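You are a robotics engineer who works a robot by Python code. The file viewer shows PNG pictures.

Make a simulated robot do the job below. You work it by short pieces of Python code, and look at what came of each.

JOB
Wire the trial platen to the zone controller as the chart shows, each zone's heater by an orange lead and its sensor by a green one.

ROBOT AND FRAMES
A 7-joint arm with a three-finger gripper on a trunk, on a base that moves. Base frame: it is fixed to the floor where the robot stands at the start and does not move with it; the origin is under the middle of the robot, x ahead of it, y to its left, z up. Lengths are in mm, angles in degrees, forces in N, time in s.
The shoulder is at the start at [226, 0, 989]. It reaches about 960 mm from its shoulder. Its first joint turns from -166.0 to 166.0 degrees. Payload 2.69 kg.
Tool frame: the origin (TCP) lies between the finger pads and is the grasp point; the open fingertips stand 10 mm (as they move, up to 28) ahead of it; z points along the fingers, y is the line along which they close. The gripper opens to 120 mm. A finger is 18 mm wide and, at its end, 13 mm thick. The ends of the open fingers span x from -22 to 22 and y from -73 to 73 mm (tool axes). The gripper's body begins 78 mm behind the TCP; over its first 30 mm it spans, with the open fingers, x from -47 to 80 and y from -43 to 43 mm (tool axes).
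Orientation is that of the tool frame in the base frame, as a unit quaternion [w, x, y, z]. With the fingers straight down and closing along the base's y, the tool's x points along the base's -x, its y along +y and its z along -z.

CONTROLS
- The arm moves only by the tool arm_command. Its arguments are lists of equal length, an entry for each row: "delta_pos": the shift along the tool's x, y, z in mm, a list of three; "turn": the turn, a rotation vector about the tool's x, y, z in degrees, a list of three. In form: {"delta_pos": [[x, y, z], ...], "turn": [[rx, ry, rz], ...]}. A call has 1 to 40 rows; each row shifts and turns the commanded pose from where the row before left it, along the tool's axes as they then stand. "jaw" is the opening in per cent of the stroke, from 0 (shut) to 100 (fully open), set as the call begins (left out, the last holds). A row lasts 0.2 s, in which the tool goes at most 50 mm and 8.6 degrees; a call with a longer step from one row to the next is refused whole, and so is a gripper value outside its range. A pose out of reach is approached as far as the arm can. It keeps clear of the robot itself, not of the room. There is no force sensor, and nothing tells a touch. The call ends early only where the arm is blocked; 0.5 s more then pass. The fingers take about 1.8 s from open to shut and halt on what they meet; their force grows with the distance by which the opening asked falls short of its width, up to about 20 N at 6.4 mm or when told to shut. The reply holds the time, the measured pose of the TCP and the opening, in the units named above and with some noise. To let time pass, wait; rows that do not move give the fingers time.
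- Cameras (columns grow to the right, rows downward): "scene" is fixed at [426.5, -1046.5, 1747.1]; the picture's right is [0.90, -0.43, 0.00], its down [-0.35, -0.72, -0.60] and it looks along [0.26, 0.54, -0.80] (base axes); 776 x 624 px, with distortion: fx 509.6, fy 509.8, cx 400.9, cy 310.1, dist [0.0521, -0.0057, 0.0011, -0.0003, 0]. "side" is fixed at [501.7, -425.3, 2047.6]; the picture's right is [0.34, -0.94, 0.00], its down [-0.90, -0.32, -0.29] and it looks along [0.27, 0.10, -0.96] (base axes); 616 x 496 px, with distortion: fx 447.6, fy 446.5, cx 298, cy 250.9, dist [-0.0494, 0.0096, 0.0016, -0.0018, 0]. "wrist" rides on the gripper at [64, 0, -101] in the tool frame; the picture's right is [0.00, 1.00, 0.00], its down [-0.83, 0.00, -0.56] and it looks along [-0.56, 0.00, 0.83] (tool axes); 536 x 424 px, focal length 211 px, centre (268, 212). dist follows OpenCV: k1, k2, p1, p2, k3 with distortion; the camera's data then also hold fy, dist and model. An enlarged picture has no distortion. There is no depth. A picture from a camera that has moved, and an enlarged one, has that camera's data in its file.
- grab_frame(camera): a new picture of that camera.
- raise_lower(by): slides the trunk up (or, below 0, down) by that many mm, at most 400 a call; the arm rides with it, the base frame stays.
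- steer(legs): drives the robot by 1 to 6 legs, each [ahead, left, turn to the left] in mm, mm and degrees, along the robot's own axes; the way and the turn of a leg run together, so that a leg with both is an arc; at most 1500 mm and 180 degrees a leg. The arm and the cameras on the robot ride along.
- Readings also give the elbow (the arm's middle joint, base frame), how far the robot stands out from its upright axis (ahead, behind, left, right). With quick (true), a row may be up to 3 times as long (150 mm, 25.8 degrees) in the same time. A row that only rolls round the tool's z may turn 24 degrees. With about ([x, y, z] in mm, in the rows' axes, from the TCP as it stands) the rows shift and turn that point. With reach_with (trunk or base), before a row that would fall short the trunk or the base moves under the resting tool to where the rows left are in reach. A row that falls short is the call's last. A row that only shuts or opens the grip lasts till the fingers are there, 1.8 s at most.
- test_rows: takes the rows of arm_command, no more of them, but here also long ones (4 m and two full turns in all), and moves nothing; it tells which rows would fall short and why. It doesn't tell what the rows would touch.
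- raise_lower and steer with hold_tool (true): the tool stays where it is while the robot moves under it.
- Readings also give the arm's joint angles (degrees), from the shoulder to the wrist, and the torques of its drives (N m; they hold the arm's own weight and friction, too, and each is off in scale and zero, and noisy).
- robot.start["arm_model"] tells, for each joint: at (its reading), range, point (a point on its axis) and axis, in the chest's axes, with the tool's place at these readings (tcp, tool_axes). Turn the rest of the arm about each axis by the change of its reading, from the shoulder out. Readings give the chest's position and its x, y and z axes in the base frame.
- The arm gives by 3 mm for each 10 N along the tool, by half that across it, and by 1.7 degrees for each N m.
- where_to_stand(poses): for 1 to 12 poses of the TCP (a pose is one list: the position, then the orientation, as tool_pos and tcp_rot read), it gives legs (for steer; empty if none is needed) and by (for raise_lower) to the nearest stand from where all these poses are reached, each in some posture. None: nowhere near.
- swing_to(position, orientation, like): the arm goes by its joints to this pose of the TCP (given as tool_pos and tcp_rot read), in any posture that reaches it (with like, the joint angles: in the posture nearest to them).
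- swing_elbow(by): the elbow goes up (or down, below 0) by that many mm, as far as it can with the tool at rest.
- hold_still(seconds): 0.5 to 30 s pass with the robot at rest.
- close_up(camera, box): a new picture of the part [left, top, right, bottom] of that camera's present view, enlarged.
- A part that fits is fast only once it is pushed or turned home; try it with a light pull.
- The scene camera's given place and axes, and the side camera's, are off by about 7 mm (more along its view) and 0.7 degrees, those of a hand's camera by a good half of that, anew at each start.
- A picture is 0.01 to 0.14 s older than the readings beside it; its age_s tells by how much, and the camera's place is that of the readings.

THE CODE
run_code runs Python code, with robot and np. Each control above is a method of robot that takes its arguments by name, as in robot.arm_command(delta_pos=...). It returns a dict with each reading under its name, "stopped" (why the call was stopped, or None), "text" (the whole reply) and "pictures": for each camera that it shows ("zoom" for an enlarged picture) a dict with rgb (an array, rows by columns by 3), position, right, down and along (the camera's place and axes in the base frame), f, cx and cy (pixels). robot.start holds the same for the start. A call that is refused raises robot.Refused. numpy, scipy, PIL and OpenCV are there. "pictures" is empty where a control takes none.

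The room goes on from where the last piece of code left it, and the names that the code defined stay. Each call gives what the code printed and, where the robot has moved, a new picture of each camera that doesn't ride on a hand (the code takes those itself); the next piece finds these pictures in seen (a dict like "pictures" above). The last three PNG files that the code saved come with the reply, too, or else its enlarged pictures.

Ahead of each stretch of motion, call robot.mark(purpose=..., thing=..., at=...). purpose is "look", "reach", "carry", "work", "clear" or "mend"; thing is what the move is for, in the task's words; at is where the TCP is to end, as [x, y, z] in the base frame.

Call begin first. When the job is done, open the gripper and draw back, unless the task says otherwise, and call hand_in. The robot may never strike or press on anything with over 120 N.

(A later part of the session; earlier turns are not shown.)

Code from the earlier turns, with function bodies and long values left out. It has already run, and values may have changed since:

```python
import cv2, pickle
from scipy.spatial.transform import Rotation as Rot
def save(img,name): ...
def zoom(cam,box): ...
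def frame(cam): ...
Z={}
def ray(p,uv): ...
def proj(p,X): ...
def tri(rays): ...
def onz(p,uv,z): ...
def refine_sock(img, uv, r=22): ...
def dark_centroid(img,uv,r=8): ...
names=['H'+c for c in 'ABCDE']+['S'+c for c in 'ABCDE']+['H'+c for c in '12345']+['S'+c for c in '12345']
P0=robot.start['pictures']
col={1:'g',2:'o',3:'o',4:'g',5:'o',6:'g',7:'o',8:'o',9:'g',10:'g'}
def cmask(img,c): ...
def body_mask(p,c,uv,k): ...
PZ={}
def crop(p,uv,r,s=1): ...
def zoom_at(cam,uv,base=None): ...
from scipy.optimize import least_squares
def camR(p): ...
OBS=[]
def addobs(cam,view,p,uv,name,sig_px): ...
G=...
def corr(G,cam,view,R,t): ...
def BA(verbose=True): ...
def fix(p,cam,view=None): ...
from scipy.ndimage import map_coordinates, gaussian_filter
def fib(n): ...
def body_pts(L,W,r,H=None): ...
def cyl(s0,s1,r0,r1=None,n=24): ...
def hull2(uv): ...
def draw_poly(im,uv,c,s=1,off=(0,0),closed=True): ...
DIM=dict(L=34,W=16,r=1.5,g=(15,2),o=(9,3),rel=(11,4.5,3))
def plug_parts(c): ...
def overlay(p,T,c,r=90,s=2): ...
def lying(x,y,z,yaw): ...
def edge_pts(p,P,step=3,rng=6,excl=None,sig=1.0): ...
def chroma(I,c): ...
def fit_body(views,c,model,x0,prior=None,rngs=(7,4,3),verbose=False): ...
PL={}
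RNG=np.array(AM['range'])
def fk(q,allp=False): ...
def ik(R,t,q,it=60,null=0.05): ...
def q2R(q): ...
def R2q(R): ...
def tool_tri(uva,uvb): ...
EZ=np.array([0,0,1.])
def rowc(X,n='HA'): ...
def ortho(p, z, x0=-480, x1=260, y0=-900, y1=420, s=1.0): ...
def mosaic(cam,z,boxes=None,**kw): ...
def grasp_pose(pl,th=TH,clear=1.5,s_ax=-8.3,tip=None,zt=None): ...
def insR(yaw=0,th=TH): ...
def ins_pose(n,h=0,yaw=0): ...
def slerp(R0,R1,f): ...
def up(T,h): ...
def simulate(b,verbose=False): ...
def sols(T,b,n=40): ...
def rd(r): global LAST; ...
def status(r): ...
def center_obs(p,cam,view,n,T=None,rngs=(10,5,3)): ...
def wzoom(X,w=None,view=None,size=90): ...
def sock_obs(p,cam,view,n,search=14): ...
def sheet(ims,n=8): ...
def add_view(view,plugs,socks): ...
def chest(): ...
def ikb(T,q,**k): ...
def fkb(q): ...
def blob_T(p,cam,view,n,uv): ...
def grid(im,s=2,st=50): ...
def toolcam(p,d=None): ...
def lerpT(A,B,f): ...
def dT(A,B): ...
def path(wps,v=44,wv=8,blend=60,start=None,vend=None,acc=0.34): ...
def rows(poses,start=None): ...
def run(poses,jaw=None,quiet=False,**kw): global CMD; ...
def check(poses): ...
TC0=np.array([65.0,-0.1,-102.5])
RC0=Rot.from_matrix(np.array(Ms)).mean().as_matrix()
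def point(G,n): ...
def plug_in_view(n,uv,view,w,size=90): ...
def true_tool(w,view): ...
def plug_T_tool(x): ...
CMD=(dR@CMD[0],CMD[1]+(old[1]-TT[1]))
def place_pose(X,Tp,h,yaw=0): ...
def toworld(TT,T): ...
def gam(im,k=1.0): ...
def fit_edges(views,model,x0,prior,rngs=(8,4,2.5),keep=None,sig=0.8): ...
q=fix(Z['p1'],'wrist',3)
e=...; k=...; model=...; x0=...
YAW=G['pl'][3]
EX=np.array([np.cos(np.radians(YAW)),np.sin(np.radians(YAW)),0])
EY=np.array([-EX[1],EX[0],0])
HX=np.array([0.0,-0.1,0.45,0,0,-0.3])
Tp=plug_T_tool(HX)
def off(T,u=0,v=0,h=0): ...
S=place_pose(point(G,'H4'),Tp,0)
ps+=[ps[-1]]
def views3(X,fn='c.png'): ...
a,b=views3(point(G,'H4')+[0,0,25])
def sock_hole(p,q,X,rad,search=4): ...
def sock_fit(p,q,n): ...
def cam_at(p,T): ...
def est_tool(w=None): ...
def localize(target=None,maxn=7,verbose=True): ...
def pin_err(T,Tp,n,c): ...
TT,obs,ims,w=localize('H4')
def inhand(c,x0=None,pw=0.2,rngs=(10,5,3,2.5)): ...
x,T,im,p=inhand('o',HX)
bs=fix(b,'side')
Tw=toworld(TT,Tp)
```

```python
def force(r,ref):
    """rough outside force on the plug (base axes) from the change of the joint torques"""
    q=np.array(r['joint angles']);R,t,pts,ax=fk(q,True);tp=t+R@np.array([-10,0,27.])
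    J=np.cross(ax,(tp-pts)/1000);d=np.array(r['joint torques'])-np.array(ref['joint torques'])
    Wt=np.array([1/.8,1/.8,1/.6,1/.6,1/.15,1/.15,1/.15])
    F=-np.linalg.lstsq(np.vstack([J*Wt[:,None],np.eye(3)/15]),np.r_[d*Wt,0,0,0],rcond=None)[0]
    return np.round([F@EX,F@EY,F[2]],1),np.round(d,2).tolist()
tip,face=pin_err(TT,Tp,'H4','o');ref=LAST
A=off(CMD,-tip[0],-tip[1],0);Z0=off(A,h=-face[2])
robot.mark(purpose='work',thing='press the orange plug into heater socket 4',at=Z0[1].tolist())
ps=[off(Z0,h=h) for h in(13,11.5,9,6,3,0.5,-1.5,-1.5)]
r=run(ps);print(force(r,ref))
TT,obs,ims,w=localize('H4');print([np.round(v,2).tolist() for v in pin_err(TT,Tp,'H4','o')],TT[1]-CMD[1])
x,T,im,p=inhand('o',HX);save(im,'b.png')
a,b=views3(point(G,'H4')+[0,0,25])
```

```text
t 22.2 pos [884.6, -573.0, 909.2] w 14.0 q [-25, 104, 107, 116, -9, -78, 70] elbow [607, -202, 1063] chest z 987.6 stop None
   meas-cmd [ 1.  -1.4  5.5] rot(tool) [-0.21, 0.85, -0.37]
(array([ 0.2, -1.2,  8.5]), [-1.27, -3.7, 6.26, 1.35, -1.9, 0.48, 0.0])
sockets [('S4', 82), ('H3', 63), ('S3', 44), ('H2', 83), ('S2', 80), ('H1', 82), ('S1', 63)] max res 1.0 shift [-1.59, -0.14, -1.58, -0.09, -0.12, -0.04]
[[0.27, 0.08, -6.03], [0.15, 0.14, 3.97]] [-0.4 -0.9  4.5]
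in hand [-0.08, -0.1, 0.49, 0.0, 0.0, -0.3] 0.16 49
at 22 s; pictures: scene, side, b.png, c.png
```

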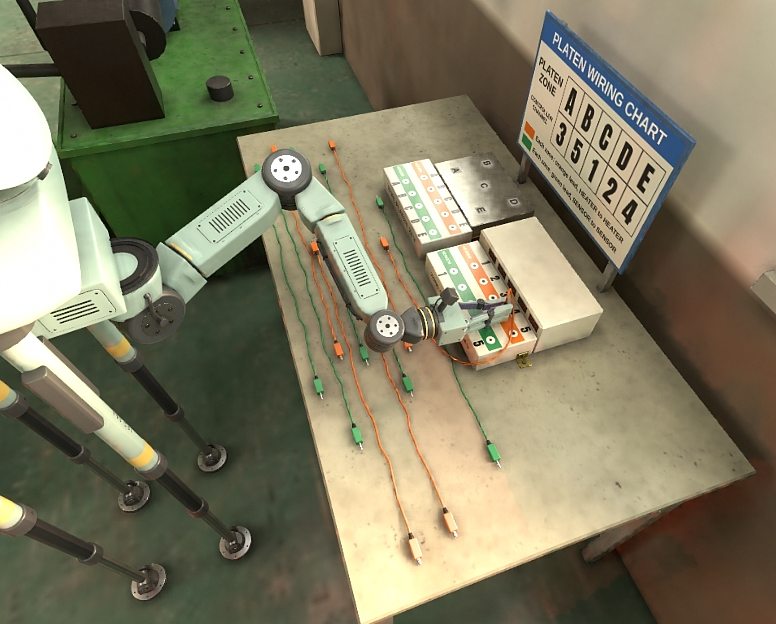

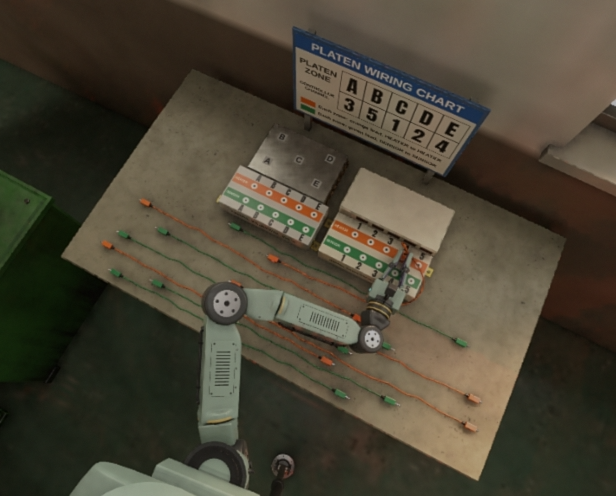

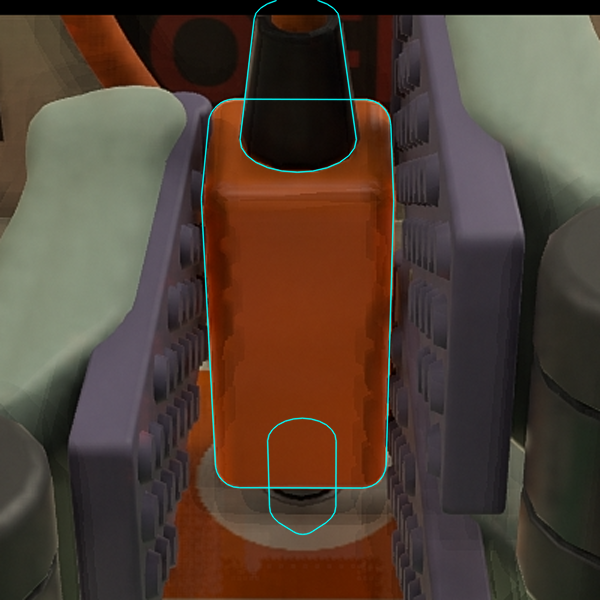

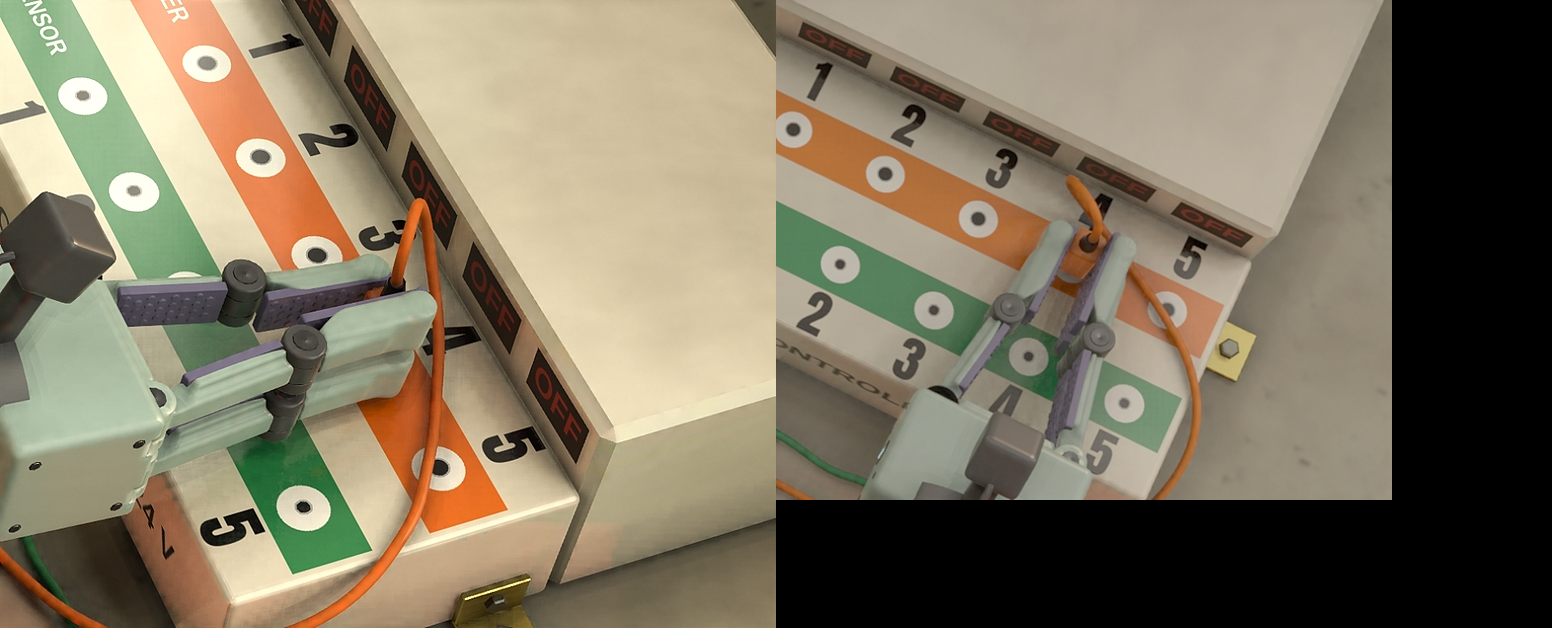

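```python
r=run([off(Z0,h=h) for h in(-4,-6.5,-8,-8)]);print(force(r,ref))
TT,obs,ims,w=localize('H4');x,T,im,p=inhand('o',HX);save(im,'b.png');print([np.round(v,2).tolist() for v in pin_err(TT,Tp,'H4','o')],TT[1]-CMD[1])
a,b=views3(point(G,'H4')+[0,0,25])
```

```text
t 23.1 pos [882.3, -571.2, 904.9] w 14.0 q [-25, 103, 107, 116, -8, -79, 70] elbow [608, -205, 1058] chest z 987.7 stop None
   meas-cmd [-1.3  0.4  7.7] rot(tool) [-0.21, 1.34, -0.34]
(array([ 1.8, -0. , 12.7]), [-0.39, -5.57, 8.76, 3.02, -2.78, 1.2, -0.04])
sockets [('S4', 79), ('S3', 52), ('H3', 69), ('H5', 36), ('S2', 79), ('H2', 75), ('S1', 56)] max res 1.1 shift [-0.12, -0.53, -1.32, -0.15, -0.16, -0.01]
in hand [-0.01, -0.1, 0.4, -0.02, -0.0, -0.0] 0.23 49
[[0.29, 0.03, -10.01], [0.11, 0.09, -0.01]] [-0.6 -0.9  6.9]
at 23 s; pictures: scene, side, b.png, c.png
```

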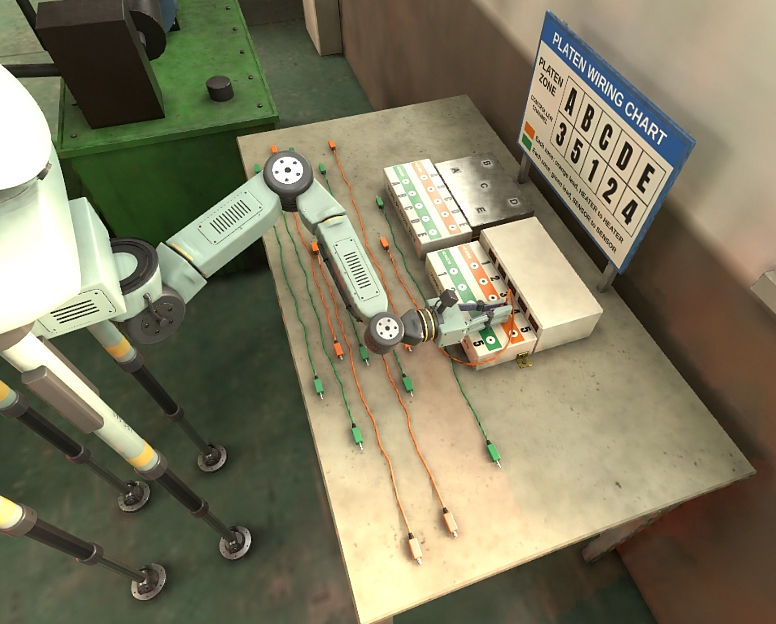

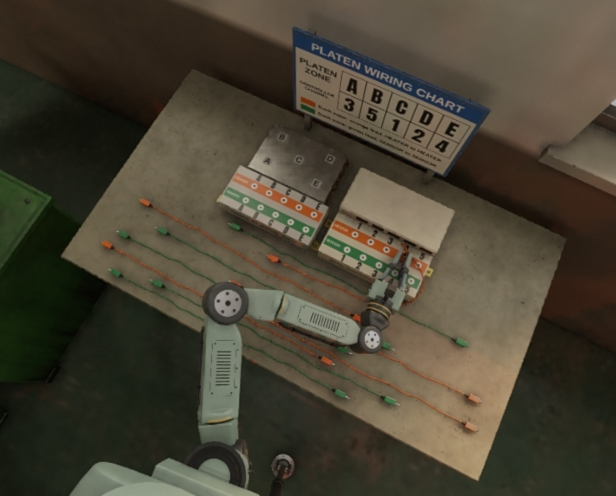

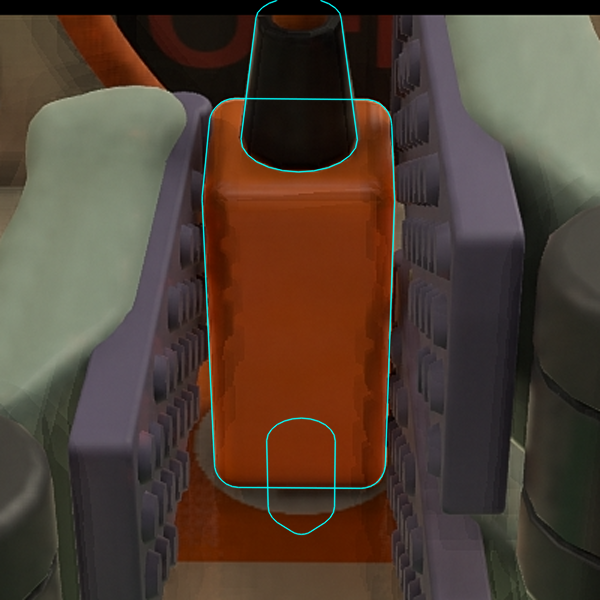

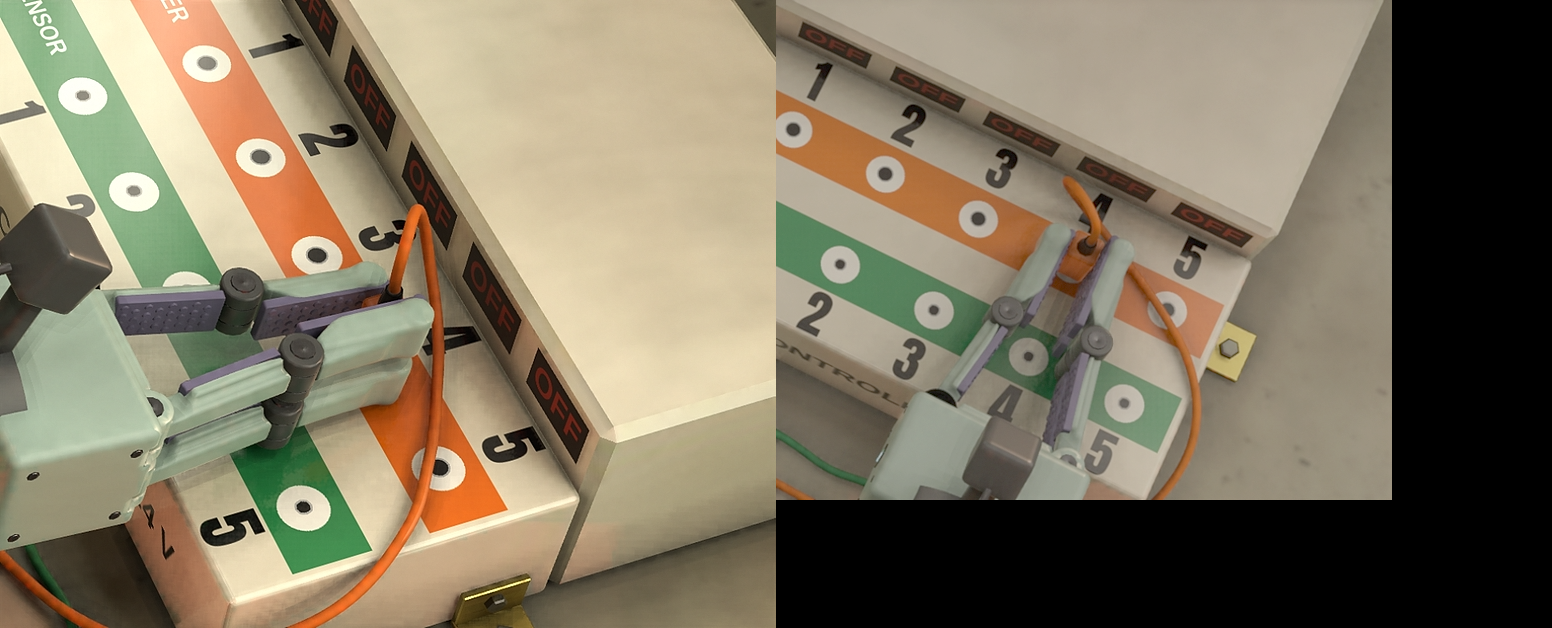

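```python
robot.mark(purpose='work',thing='light pull on the orange plug in heater socket 4',at=off(Z0,h=2.5)[1].tolist())
r=run([off(Z0,h=h) for h in(-3,1,2.5,2.5)]);print(force(r,ref))
TT,obs,ims,w=localize('H4');x,T,im,p=inhand('o',HX);save(im,'b.png');print([np.round(v,2).tolist() for v in pin_err(TT,Tp,'H4','o')],TT[1]-CMD[1])
```

```text
t 24.0 pos [884.1, -572.9, 907.5] w 14.0 q [-26, 104, 106, 116, -10, -78, 71] elbow [605, -202, 1063] chest z 987.8 stop None
   meas-cmd [ 0.5 -1.3 -0.2] rot(tool) [-0.21, -0.21, -0.28]
(array([ 2.6, -4.1, -3.5]), [-2.45, 1.44, -0.89, -0.81, 0.38, -1.26, 0.09])
sockets [('S4', 86), ('H3', 67), ('S3', 50), ('H5', 38), ('H2', 81), ('S2', 83), ('H1', 82)] max res 1.2 shift [-0.88, -0.2, -2.22, -0.08, 0.07, -0.07]
in hand [-0.02, -0.1, 0.45, -0.03, 0.0, 0.18] 0.23 49
[[0.23, 0.09, -9.93], [0.26, 0.13, 0.07]] [ 0.1 -1.  -2.9]
at 24 s; pictures: scene, side, b.png
```

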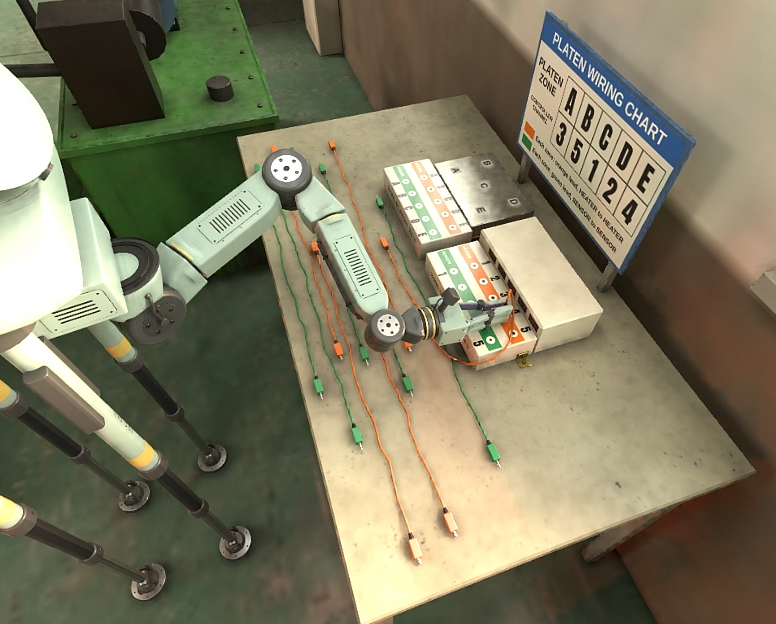

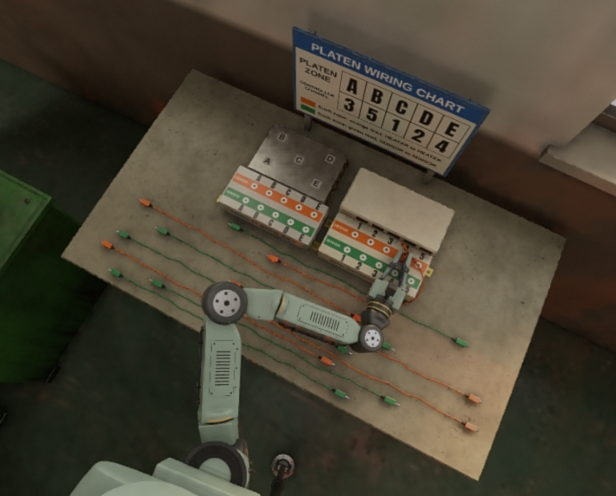

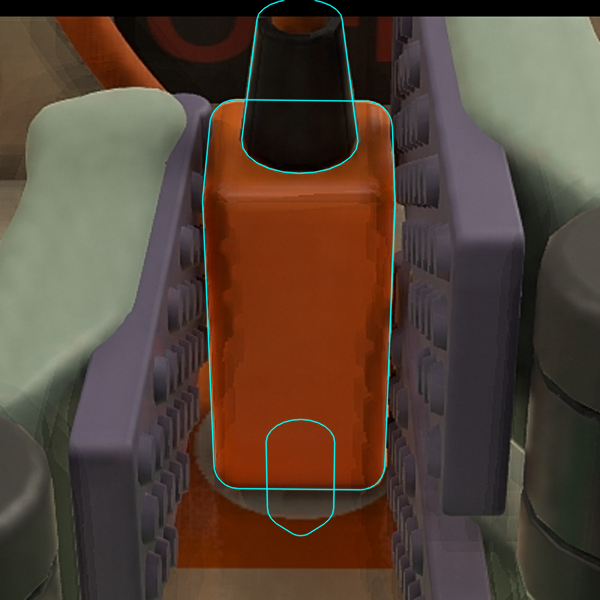

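```python
FS={c:fix(P0[c],c) for c in('scene','side')}
def ortho_at(q,X,r=60,s=3):
    g=np.arange(-r,r,1/s);U,V=np.meshgrid(g,g);P=np.array(X,float)+U[...,None]*np.array([1.,0,0])+V[...,None]*np.array([0,1.,0])
    uv=proj(q,P.reshape(-1,3)).reshape(*U.shape,2).astype(np.float32)
    return cv2.remap(q['rgb'],uv[...,0],uv[...,1],cv2.INTER_LINEAR,borderMode=cv2.BORDER_REPLICATE),g
def find_plug(q,X,c,r=70,yaws=None):
    im,g=ortho_at(q,[X[0],X[1],G['zp'][0]],r,2);im=im.astype(np.float32);ch=chroma(im,c);ch=np.clip((ch-np.median(ch))/0.15,0,1)
    br=im.max(2);dk=np.clip(1-br/np.median(br),0,1)*(1-ch);best=(-9,)
    k=np.arange(-32,32.1,.5);KU,KV=np.meshgrid(k,k)
    for yaw in(np.arange(0,360,4) if yaws is None else yaws):
        s_=KU*np.cos(np.radians(yaw))+KV*np.sin(np.radians(yaw));t_=-KU*np.sin(np.radians(yaw))+KV*np.cos(np.radians(yaw))
        body=((np.abs(s_)<15)&(np.abs(t_)<7)).astype(np.float32);ring=((np.abs(s_)<21)&(np.abs(t_)<13)).astype(np.float32)-((np.abs(s_)<16)&(np.abs(t_)<9));rel=((s_<-17)&(s_>-25)&(np.abs(t_)<3)).astype(np.float32)
        cab=((s_<-27)&(s_>-31)&(np.abs(t_)<2)).astype(np.float32)
        sc_=cv2.filter2D(ch,-1,body/body.sum()-ring/ring.sum()+.2*cab/cab.sum())+cv2.filter2D(dk,-1,.5*rel/rel.sum())
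        i,j=np.unravel_index(sc_.argmax(),sc_.shape)
        if sc_[i,j]>best[0]: best=(sc_[i,j],X[0]+g[j],X[1]+g[i],yaw)
    return best
def fit_lying(views,c,x0,zs=0.3,rngs=(7,4,2.5),chroma_first=True):
    B=body_pts(29.9,13.9,1.85);x0=np.array(x0,float)
    if chroma_first:
        def m0(x):
            T=lying(*x);return B@T[0].T+T[1],T
        x1,e,k=fit_body(views,c,m0,x0,prior=lambda x:(x-x0)/[3,3,zs,5],rngs=(10,5))
    else: x1=x0
    def model(x):
        T=lying(*x);f=lambda P:P@T[0].T+T[1];return [(f(B),[f(P) for P in plug_parts(c)[1:]])]*len(views)
    x,e,k,_=fit_edges(views,model,x1,lambda x:(x-np.r_[x1[:2],x0[2],x1[3]])/[2,2,zs,4],rngs=rngs[1:])
    return x,e,k
def locate(n,guess=None,cams=('side','scene'),r=60):
    c=col[int(n[:-1])];X=np.r_[(PL[n][:2] if guess is None else guess[:2]),G['zp'][0]]
    vs=[fix(zoom_at(cam,proj(FS[cam],X)[0]),cam) for cam in cams]
    b=find_plug(vs[0],X,c,r);x,e,k=fit_lying(vs,c,[b[1],b[2],G['zp'][0],b[3]])
    print(n,'score',round(float(b[0]),2),np.round(x,1).tolist(),'row',rowc(x[:3])[:2],round(e,2),k)
    PL[n]=x;return [overlay(v,lying(*x),c,130,1.5) for v in vs]
ims=locate('2L',onz(FS['side'],(273,258),G['zp'][0]));save(sheet(ims),'a.png')
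```

```text
2L score 1.43 [799.2, -235.1, 824.6, 83.6] row [-154.9 -142. ] 0.22 131
at 24 s; pictures: a.png
```

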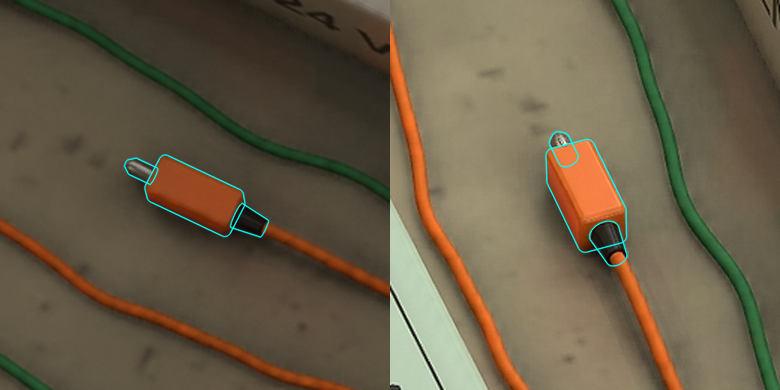

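```python
def back(T,d): return T[0],T[1]-T[0][:,2]*d
def simq(ps,every=3):
    q_=np.array(LAST['joint angles']);out=[]
    for i,T in enumerate(ps):
        q_,e=ikb(T,q_,it=12,null=0)
        if i%every==0 or i==len(ps)-1: print(np.round(T[1]),np.round(q_),round(e,1),np.round(fkb(q_)[2][3]))
S_AX=-8.9
g=grasp_pose(PL['2L'],s_ax=S_AX,clear=1.3);pre=back(g,16)
W1=off(back(CMD,55),h=15);W2=(slerp(CMD[0],g[0],.15),off(back(CMD,85),v=35,h=70)[1]);W3=back(g,105)
ps=[CMD]+path([W1,W2,W3,pre],blend=[30,50,60]);ps+=[pre]
print(len(ps),check(ps));simq(ps)
```

```text
22 would fall short: row 12, 13, 14, 15, 16, 17, 18, 19 (row 12: joint 7 at its end (1 is at the shoulder); short by 20.0 mm and 8.0 degrees; another posture of the arm reaches the last pose; with reach_with the robot looks for a place from which the rows are in reach)
[ 884. -572.  908.] [-26. 104. 106. 117. -10. -78.  71.] 0.0 [ 607. -203. 1064.]
[ 820. -549.  953.] [-35. 110.  97. 130. -20. -78.  78.] 0.0 [ 575. -159. 1107.]
[ 804. -493.  984.] [-54. 113.  81. 131. -50. -56. 114.] 0.0 [ 497.  -79. 1136.]
[ 802. -433.  977.] [-63. 117.  78. 122. -87. -49. 160.] 0.0 [ 451.  -56. 1157.]
[ 800. -372.  968.] [-54.  94.  63. 110. -90. -89. 172.] 72.9 [ 510.  -51. 1026.]
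[ 798. -311.  960.] [ -49.   91.   60.   99.  -90. -110.  172.] 151.4 [ 535.  -73. 1014.]
[ 797. -255.  900.] [ -51.   95.   73.   95.  -90. -111.  172.] 211.8 [ 527.  -66. 1027.]
[ 798. -250.  865.] [ -53.   95.   79.   97.  -90. -105.  172.] 211.9 [ 518.  -58. 1028.]
at 24 s; pictures: scene, side
```

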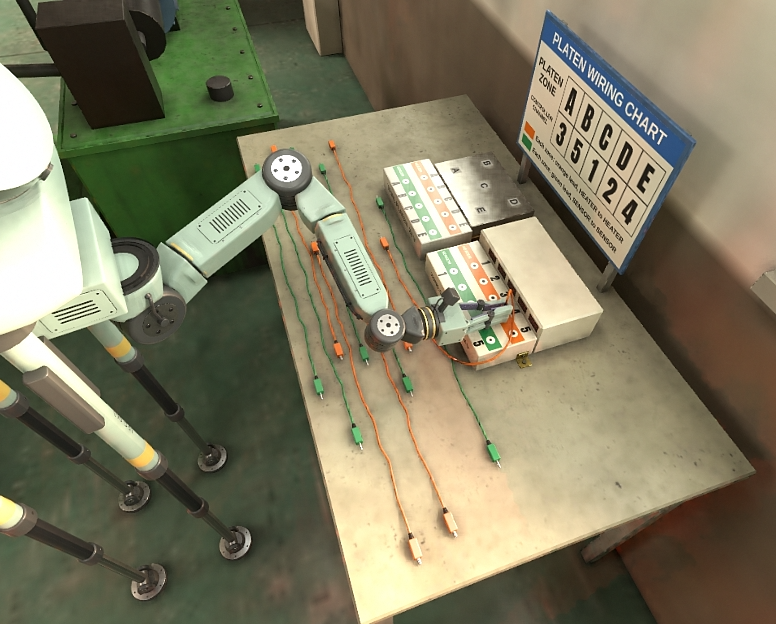

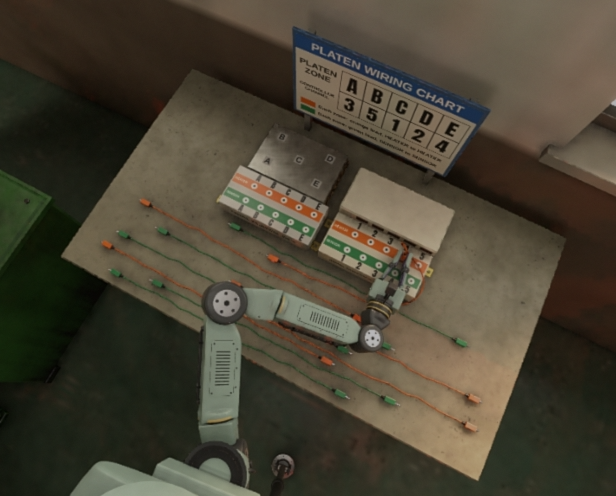

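```python
Q2P=104.
def ikq(T,q0,q2=None):
    q2=q2 or Q2P
    def res(q):
        R,t,_=fkb(q);return np.r_[t-T[1],200*Rot.from_matrix(R@T[0].T).as_rotvec(),0.02*(q[1]-q2),0.0005*(q-q0)]
    q0=np.clip(np.array(q0,float),RNG[:,0]+1.1,RNG[:,1]-1.1);s=least_squares(res,q0,bounds=(RNG[:,0]+1,RNG[:,1]-1));return s.x,np.linalg.norm(s.fun[:6])
def ik_pos(t,wj,q0,q2):
    def res(a): return np.r_[fkb(np.r_[a,wj])[1]-t,0.05*(a[1]-q2),0.001*(a-q0[:4])]
    s=least_squares(res,np.clip(q0[:4],RNG[:4,0]+1.1,RNG[:4,1]-1.1),bounds=(RNG[:4,0]+1,RNG[:4,1]-1));return np.r_[s.x,wj],np.linalg.norm(s.fun[:3])
def dense_pos(P,blend):
    P=[np.array(p,float) for p in P];out=[P[0]];key=[0];cur=P[0]
    for i in range(1,len(P)):
        if i<len(P)-1:
            f=lambda j,m:P[i]+(P[j]-P[i])*min(m,blend[i-1]/np.linalg.norm(P[j]-P[i]))
            a=f(i-1,.5 if i>1 else .8);b=f(i+1,.5 if i<len(P)-2 else .8)
            n=max(2,int(np.linalg.norm(a-cur)/8));out+=[cur+(a-cur)*k/n for k in range(1,n+1)]
            n=2*max(3,int(np.linalg.norm(b-a)/16));key.append(len(out)-1+n//2)
            out+=[(1-s)**2*a+2*s*(1-s)*P[i]+s*s*b for s in np.arange(1,n+1)/n];cur=b
        else:
            n=max(2,int(np.linalg.norm(P[i]-cur)/6));out+=[cur+(P[i]-cur)*k/n for k in range(1,n+1)];key.append(len(out)-1)
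    out=np.array(out);s=np.r_[0,np.cumsum(np.linalg.norm(np.diff(out,axis=0),axis=1)+1e-6)]
    return out,s,key
def timed(dense,v=44,wv=8,acc=.34,vfun=None):
    s=np.cumsum([0]+[max(d[0]/(v if vfun is None else vfun(b)),d[1]/wv,1e-9) for d,b in((dT(a,b),b) for a,b in zip(dense,dense[1:]))]);S=s[-1];n=1
    while True:
        k=np.arange(n);prof=np.minimum(1,np.minimum((k+1)*acc,(n-k)*acc*.8))
        if prof.sum()>=S: break
        n+=1
    out=[]
    for x in np.cumsum(prof)/prof.sum()*S:
        j=max(1,min(np.searchsorted(s,x),len(s)-1));out.append(lerpT(dense[j-1],dense[j],np.clip((x-s[j-1])/(s[j]-s[j-1]),0,1)))
    out[-1]=dense[-1];return out
def ease(f,e=.18):
    f=np.clip(f,0,1);m=1/(1-e)
    return m*f*f/(2*e) if f<e else (1-m*(1-f)**2/(2*e) if f>1-e else m*(f-e/2))
def wpath(P,blend,R1,sA,sB,wB=None,mid=None,verbose=True,v=44,vfun=None):
    """positions through P; the hand keeps its orientation for the first sA and last sB mm, between them it turns:
       by the shortest way (wB None) or by the wrist joints toward the posture wB (mid: optional [(fraction, wrist joints)])"""
    X,s,key=dense_pos([CMD[1]]+list(P),blend);R0=CMD[0];s1=s[-1]-sB;iA=np.searchsorted(s,sA);iB=min(np.searchsorted(s,s1),len(s)-1)
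    dense=[]
    if wB is None:
        dense=[(slerp(R0,R1,ease((si-s[iA])/(s[iB]-s[iA]))),x) for x,si in zip(X,s)]
    else:
        qn=np.array(LAST['joint angles']);qA,e1=ikq((R0,X[iA]),qn,qn[1]);qB,e2=ikq((R1,X[iB]),wB);q=qA;em=0
        if verbose: print('from',np.round(qA),'to',np.round(qB),round(e1,1),round(e2,1))
        K=[(0,qA[4:])]+list(mid or [])+[(1,qB[4:])]
        from scipy.interpolate import PchipInterpolator
        wf=PchipInterpolator([k[0] for k in K],np.array([k[1] for k in K],float))
        for i,(x,si) in enumerate(zip(X,s)):
            if i<=iA: dense.append((R0,x))
            elif i>=iB: dense.append((R1,x))
            else:
                f=ease((si-s[iA])/(s[iB]-s[iA]));q,e=ik_pos(x,wf(f),q,qA[1]+f*(qB[1]-qA[1]));em=max(em,e);dense.append((fkb(q)[0],x))
        if em>1: print('position error',em)
    return timed(dense,v=v,vfun=vfun)
def show(ps,every=3):
    for i,T in enumerate(ps):
        if i%every==0 or i==len(ps)-1: print(i,np.round(rowc(T[1])),'z',np.round(T[0][:,2],2).tolist(),'x',np.round(T[0][:,0],2).tolist())
QL=[-50,104,85,95,90,80,60]
P=[off(back(CMD,60),h=18)[1],off(back(CMD,75),v=50,h=95)[1],off(back(g,125),u=10)[1],pre[1]]
ps=[CMD]+wpath(P,[30,50,60],g[0],45,45,QL);ps+=[pre]
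print(len(ps),check(ps));show(ps)
```

```text
from [-29. 104. 101. 126. -12. -85.  74.] to [-53. 104.  81.  93.  82. 103.  54.] 0.0 0.0
26 every row is in reach
0 [ -25. -464.   30.] z [0.98, -0.14, -0.14] x [0.14, -0.02, 0.99]
3 [ -89. -450.   79.] z [0.97, -0.21, -0.11] x [0.11, 0.03, 0.99]
6 [-102. -396.  127.] z [0.84, -0.55, 0.03] x [-0.03, 0.01, 1.0]
9 [-115. -333.  122.] z [0.66, -0.74, -0.11] x [-0.13, -0.26, 0.96]
12 [-124. -282.  114.] z [0.52, -0.75, -0.4] x [-0.19, -0.56, 0.81]
15 [-133. -235.  106.] z [0.41, -0.58, -0.7] x [-0.2, -0.81, 0.55]
18 [-141. -194.   91.] z [0.28, -0.27, -0.92] x [-0.16, -0.96, 0.23]
21 [-148. -166.   50.] z [0.07, 0.08, -0.99] x [-0.11, -0.99, -0.08]
24 [-154. -157.  -13.] z [0.02, 0.14, -0.99] x [-0.11, -0.98, -0.14]
25 [-154. -157.  -13.] z [0.02, 0.14, -0.99] x [-0.11, -0.98, -0.14]
at 24 s; pictures: scene, side
```

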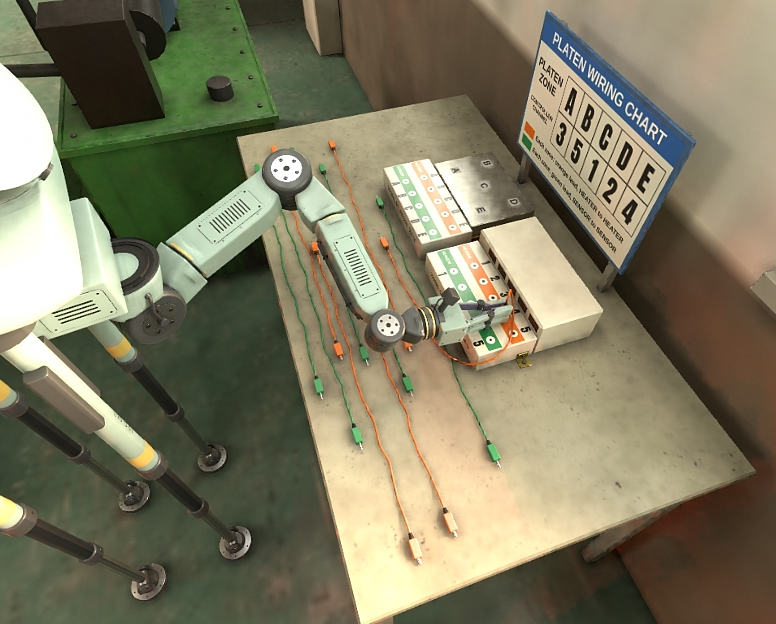

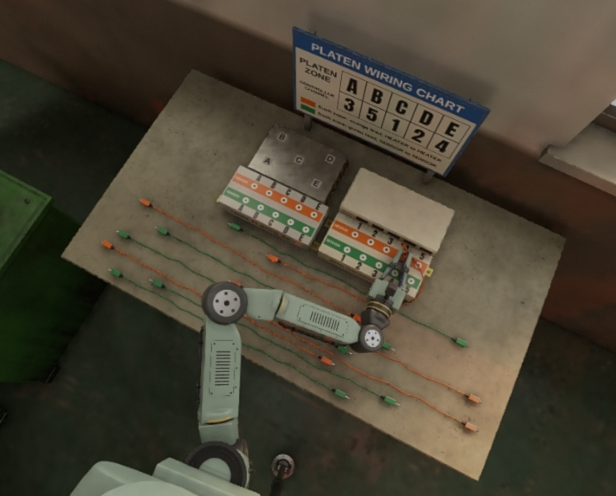

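```python
robot.mark(purpose='reach',thing='orange lead for zone E, platen end',at=g[1].tolist())
r=run(ps,jaw=26)
def see_plug(n,size=110):
    """the lying plug in the hand camera: returns its pose in the frame of the commanded tool pose"""
    c=col[int(n[:-1])];w=frame('wrist');T0=est_tool(w);X=PL[n][:3];gq=proj(cam_at(w,T0),X)[0]
    hw,hh=size/2,size/2*424/536;p=zoom('wrist',[gq[0]-hw,gq[1]-hh,gq[0]+hw,gq[1]+hh]);q=cam_at(p,T0)
    b=find_plug(q,X,c,r=36,yaws=PL[n][3]+np.array([-4,0,4]));x0=np.array([b[1],b[2],G['zp'][0],PL[n][3]])
    x,e,k=fit_lying([q],c,x0,zs=.35,rngs=(10,5,2.5))
    print(n,'seen',np.round(x,1).tolist(),'vs fixed',np.round(x-PL[n],1).tolist(),round(e,2),k,'tool-cmd',np.round(T0[1]-CMD[1],1))
    return x,T0,overlay(q,lying(*x),c,200,1.5),w
x,T0,im,w=see_plug('2L');save(sheet([im,cv2.resize(w['rgb'],None,fx=1.4,fy=1.4)]),'a.png')
a,b=views3(point(G,'H4')+[0,0,25])
```

```text
t 29.8 pos [796.4, -249.9, 865.5] w 26.2 q [-55, 108, 90, 97, 78, 92, 54] elbow [504, -63, 1101] chest z 989.2 stop None
   meas-cmd [-1.1 -0.2  0.2] rot(tool) [0.04, 0.04, -0.1]
2L seen [798.4, -234.2, 825.6, 83.9] vs fixed [-0.8, 0.9, 0.9, 0.2] 0.25 193 tool-cmd [-0.8  0.7  0.7]
at 30 s; pictures: scene, side, a.png, c.png
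```

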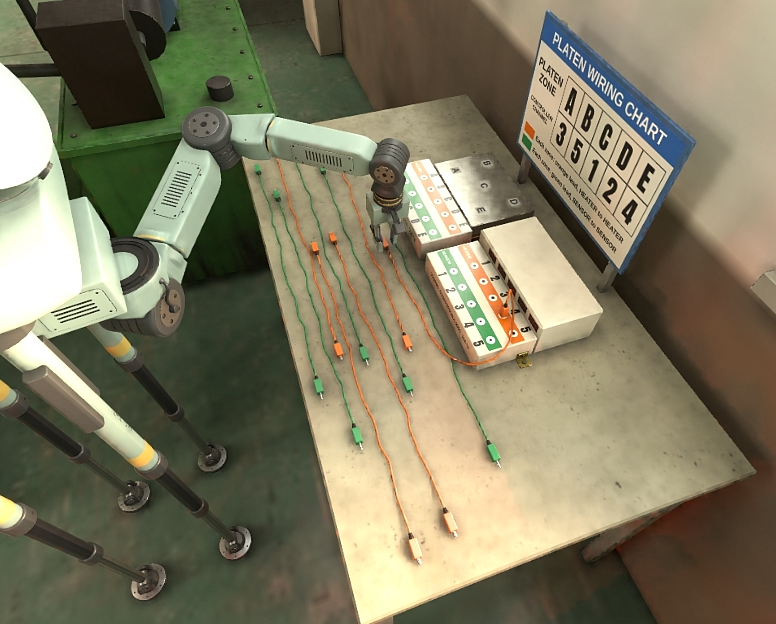

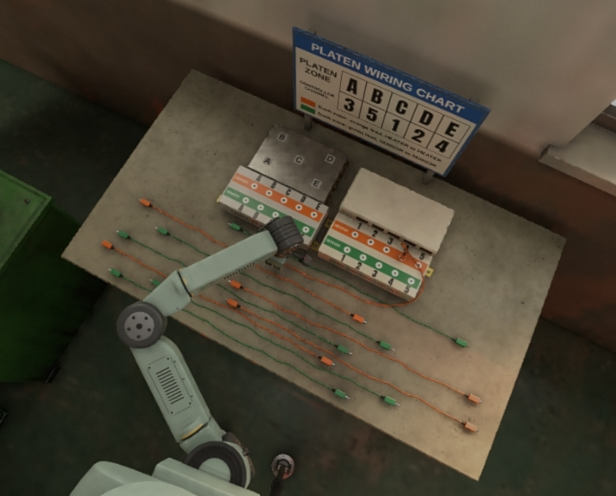

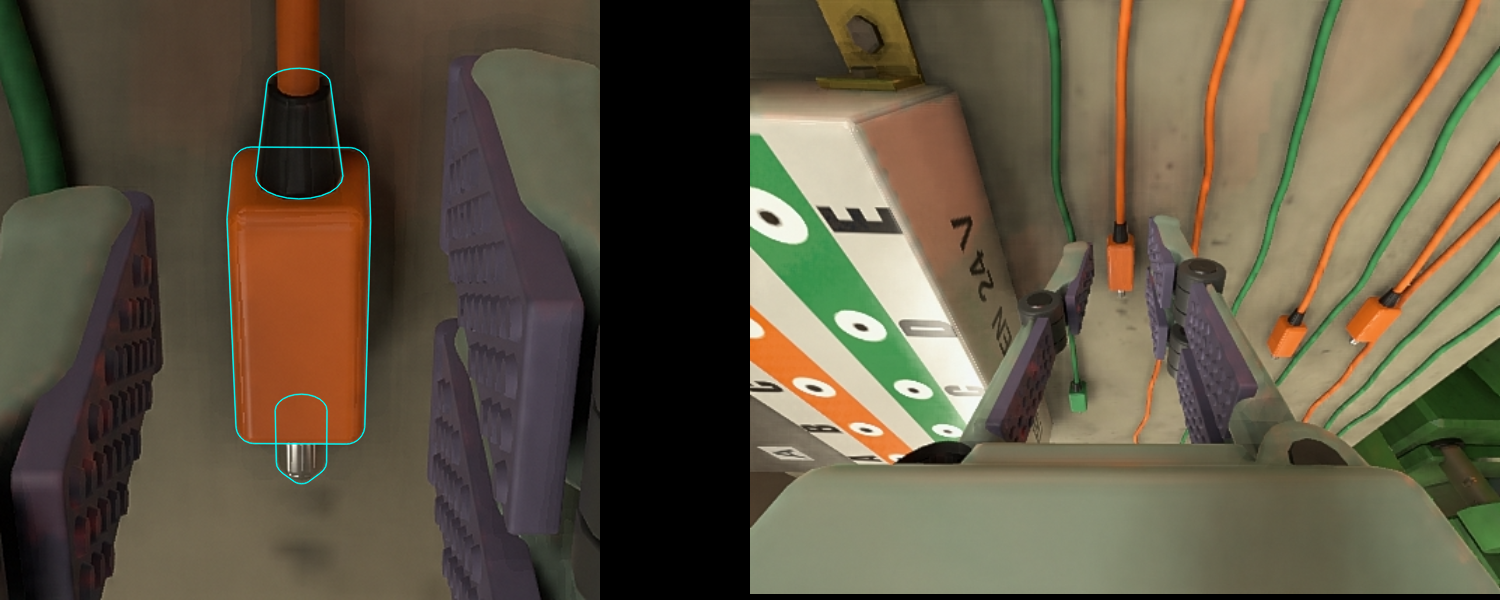

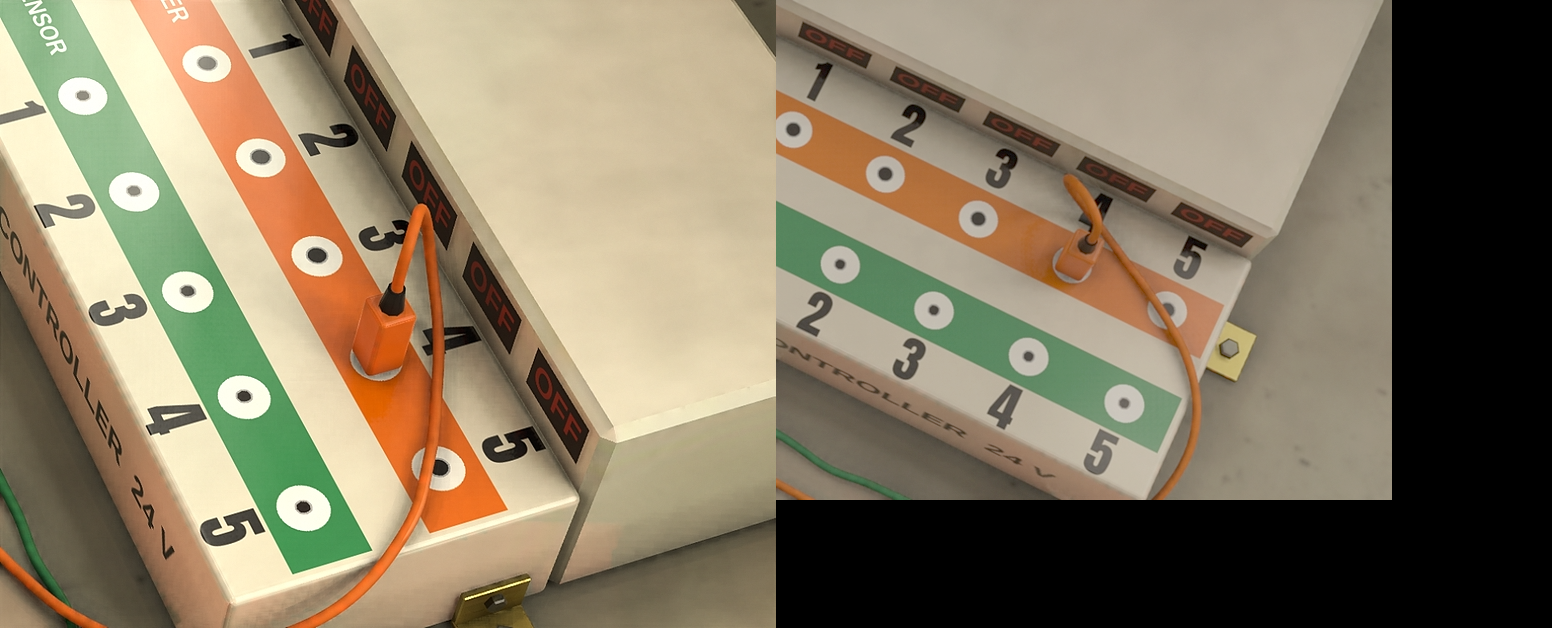

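```python
DIM.update(r=1.85)
def rel_plug(x,T0):
    """in-hand parameters that a plug lying at x would have with the tool at T0"""
    Tl=lying(*x);R=T0[0].T@Tl[0];t=T0[0].T@(Tl[1]-T0[1]);N=plug_T_tool(np.zeros(6))
    return np.r_[t-N[1],np.degrees(Rot.from_matrix(R@N[0].T).as_rotvec())]
r=run([back(g,h) for h in(11,5,1.5,0)])
x,T0,im,w=see_plug('2L',90);hx=rel_plug(x,T0);print('rel',np.round(hx,2).tolist())
if abs(hx[1])<2.5 and -2.2<hx[0]<0.5 and hx[2]<1.3:
    r=run([g],jaw=0)
    HX,Tp,im2,p=inhand('o',[hx[0],-.1,hx[2],0,hx[4],0]);save(sheet([im,im2]),'a.png')
else: save(im,'a.png')
```

```text
t 31.0 pos [797.4, -247.8, 851.8] w 26.2 q [-55, 107, 91, 97, 80, 91, 54] elbow [502, -65, 1094] chest z 989.3 stop None
   meas-cmd [-0.4 -0.3  2.4] rot(tool) [0.37, 0.02, 0.04]
2L seen [797.9, -234.9, 826.0, 83.8] vs fixed [-1.2, 0.2, 1.3, 0.2] 0.22 252 tool-cmd [-0.1  0.4  1.8]
rel [-0.24, 1.23, 0.3, -0.24, -0.09, -0.14]
t 31.8 pos [797.8, -249.1, 850.1] w 14.0 q [-54, 107, 92, 97, 79, 91, 54] elbow [504, -64, 1095] chest z 989.2 stop None
   meas-cmd [ 0.  -1.6  0.7] rot(tool) [-0.36, -0.02, 0.09]
in hand [-1.29, -0.1, 0.87, -0.01, -0.08, 0.09] 0.13 49
at 32 s; pictures: scene, side, a.png
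```

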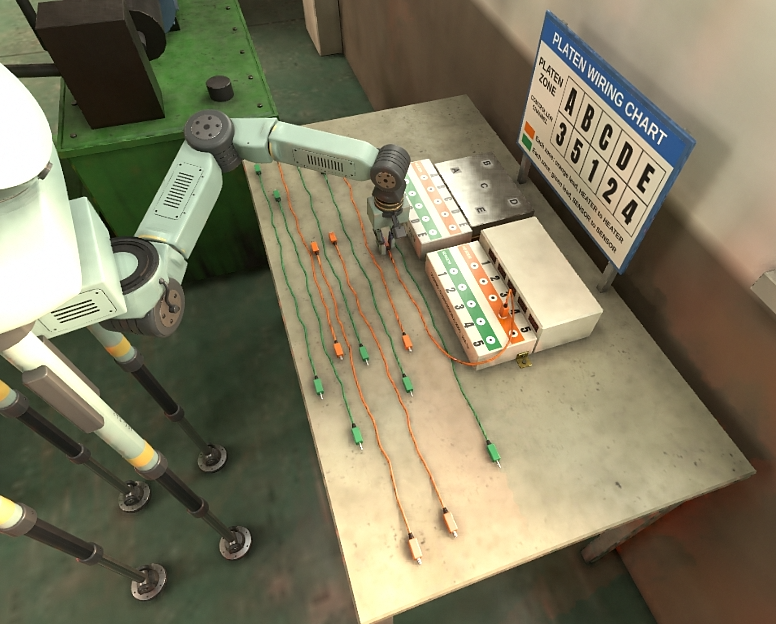

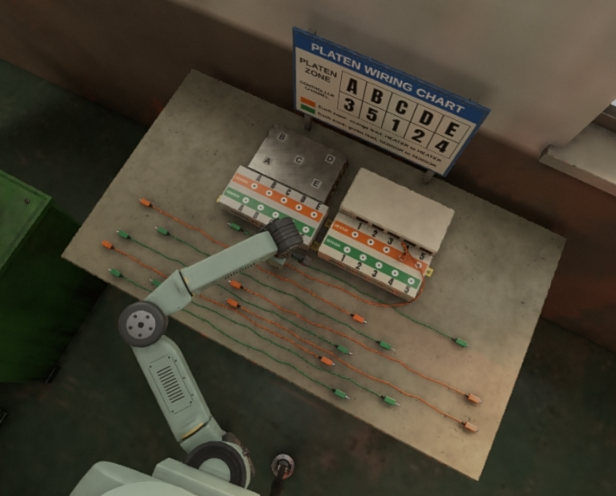

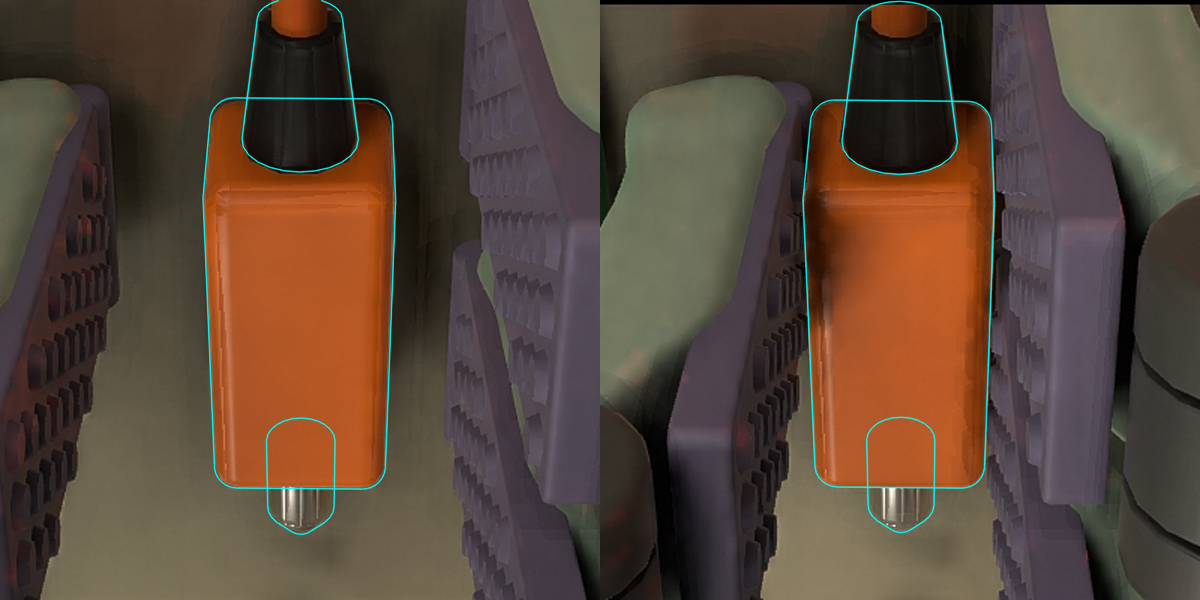

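```python
def rp(u,v,h): return point(G,'HA')+u*EX+v*EY+h*EZ
from scipy.interpolate import PchipInterpolator
def gpath(P,blend,segs,verbose=True,v=44,vfun=None):
    """segs: list of (from, to, R_end, posture or None); from/to: mm from the start (>=0), from the end (<0) or ('k',waypoint)"""
    X,s,key=dense_pos([CMD[1]]+list(P),blend)
    idx=lambda a:key[a[1]] if isinstance(a,tuple) else int(min(np.searchsorted(s,a if a>=0 else s[-1]+a),len(s)-1))
    Rs=[CMD[0]]*len(X);R0=CMD[0];q=np.array(LAST['joint angles']);ilast=0
    for a,b,R1,wB in segs:
        iA,iB=idx(a),idx(b);fr=lambda i:ease((s[i]-s[iA])/(s[iB]-s[iA]))
        if wB is None:
            for i in range(iA,len(X)): Rs[i]=slerp(R0,R1,fr(i))
        else:
            for i in list(range(ilast,iA,4))+[iA]: q,e1=ikq((Rs[i],X[i]),q,q[1] if ilast==0 and iA<12 else None)
            qA=q;qB,e2=ikq((R1,X[iB]),wB);em=0
            if verbose: print('wrist from',np.round(qA),'to',np.round(qB),round(e1,1),round(e2,1))
            for i in range(iA+1,len(X)):
                if i>=iB: Rs[i]=R1
                else:
                    f=fr(i);q,e=ik_pos(X[i],qA[4:]+f*(qB[4:]-qA[4:]),q,qA[1]+f*(qB[1]-qA[1]));em=max(em,e);Rs[i]=fkb(q)[0]
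            if em>1: print('position error',em)
            q=qB;ilast=iB
        R0=R1
    return timed(list(zip(Rs,X)),v=v,vfun=vfun)
QP=[-55,104,110,110,20,-40,50]
def chord(ps,n,Tp):
    top=point(G,n)+40*EZ;return max(np.linalg.norm(T[0]@(Tp[1]-25*Tp[0][:,0])+T[1]-top) for T in ps)
S=place_pose(point(G,'HE'),Tp,0);hv=off(S,h=15)
P=[CMD[1]+100*EZ,rp(-70,-220,470),rp(125,-280,510),rp(150,-150,250),off(S,65,8,75)[1],off(S,3,0,24)[1],hv[1]]
slow=lambda T:float(np.clip(np.linalg.norm(T[1]-hv[1])*.6,9,44))
ps=gpath(P,[50,110,100,100,40,8],[(40,('k',2),S[0],None),(('k',3),-70,S[0],QP)],vfun=slow);ps+=[hv]
print(len(ps),check(ps),'chord',chord(ps,'H4',Tp));show(ps)
```

```text
wrist from [-14. 104.  31.  55. 148.  67. -16.] to [-61. 104.  98. 111.  -8. -40.  80.] 0.0 0.0
42 every row is in reach chord 516.6761178934055
0 [-155. -154.  -14.] z [0.02, 0.14, -0.99] x [-0.11, -0.98, -0.14]
3 [-149. -158.   92.] z [0.11, 0.01, -0.99] x [0.02, -1.0, -0.01]
6 [-135. -170.  165.] z [0.34, -0.2, -0.92] x [0.22, -0.93, 0.28]
9 [-120. -182.  237.] z [0.58, -0.31, -0.75] x [0.33, -0.75, 0.57]
12 [-104. -193.  309.] z [0.79, -0.32, -0.52] x [0.34, -0.48, 0.81]
15 [ -88. -206.  381.] z [0.94, -0.22, -0.27] x [0.23, -0.17, 0.96]
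18 [ -21. -234.  472.] z [0.98, -0.13, -0.14] x [0.14, -0.02, 0.99]
21 [ 100. -262.  485.] z [0.98, -0.13, -0.14] x [0.14, -0.02, 0.99]
24 [ 133. -239.  428.] z [0.98, -0.13, -0.17] x [0.13, -0.25, 0.96]
27 [ 142. -193.  335.] z [0.92, -0.38, -0.1] x [-0.07, -0.42, 0.91]
30 [ 118. -163.  213.] z [0.92, -0.39, 0.07] x [-0.16, -0.21, 0.96]
33 [  51. -181.  120.] z [0.99, -0.14, -0.07] x [0.06, -0.01, 1.0]
36 [ -11. -191.   62.] z [0.98, -0.13, -0.14] x [0.14, -0.02, 0.99]
39 [ -25. -193.   45.] z [0.98, -0.13, -0.14] x [0.14, -0.02, 0.99]
41 [ -26. -193.   43.] z [0.98, -0.13, -0.14] x [0.14, -0.02, 0.99]
at 32 s; pictures: scene, side
```

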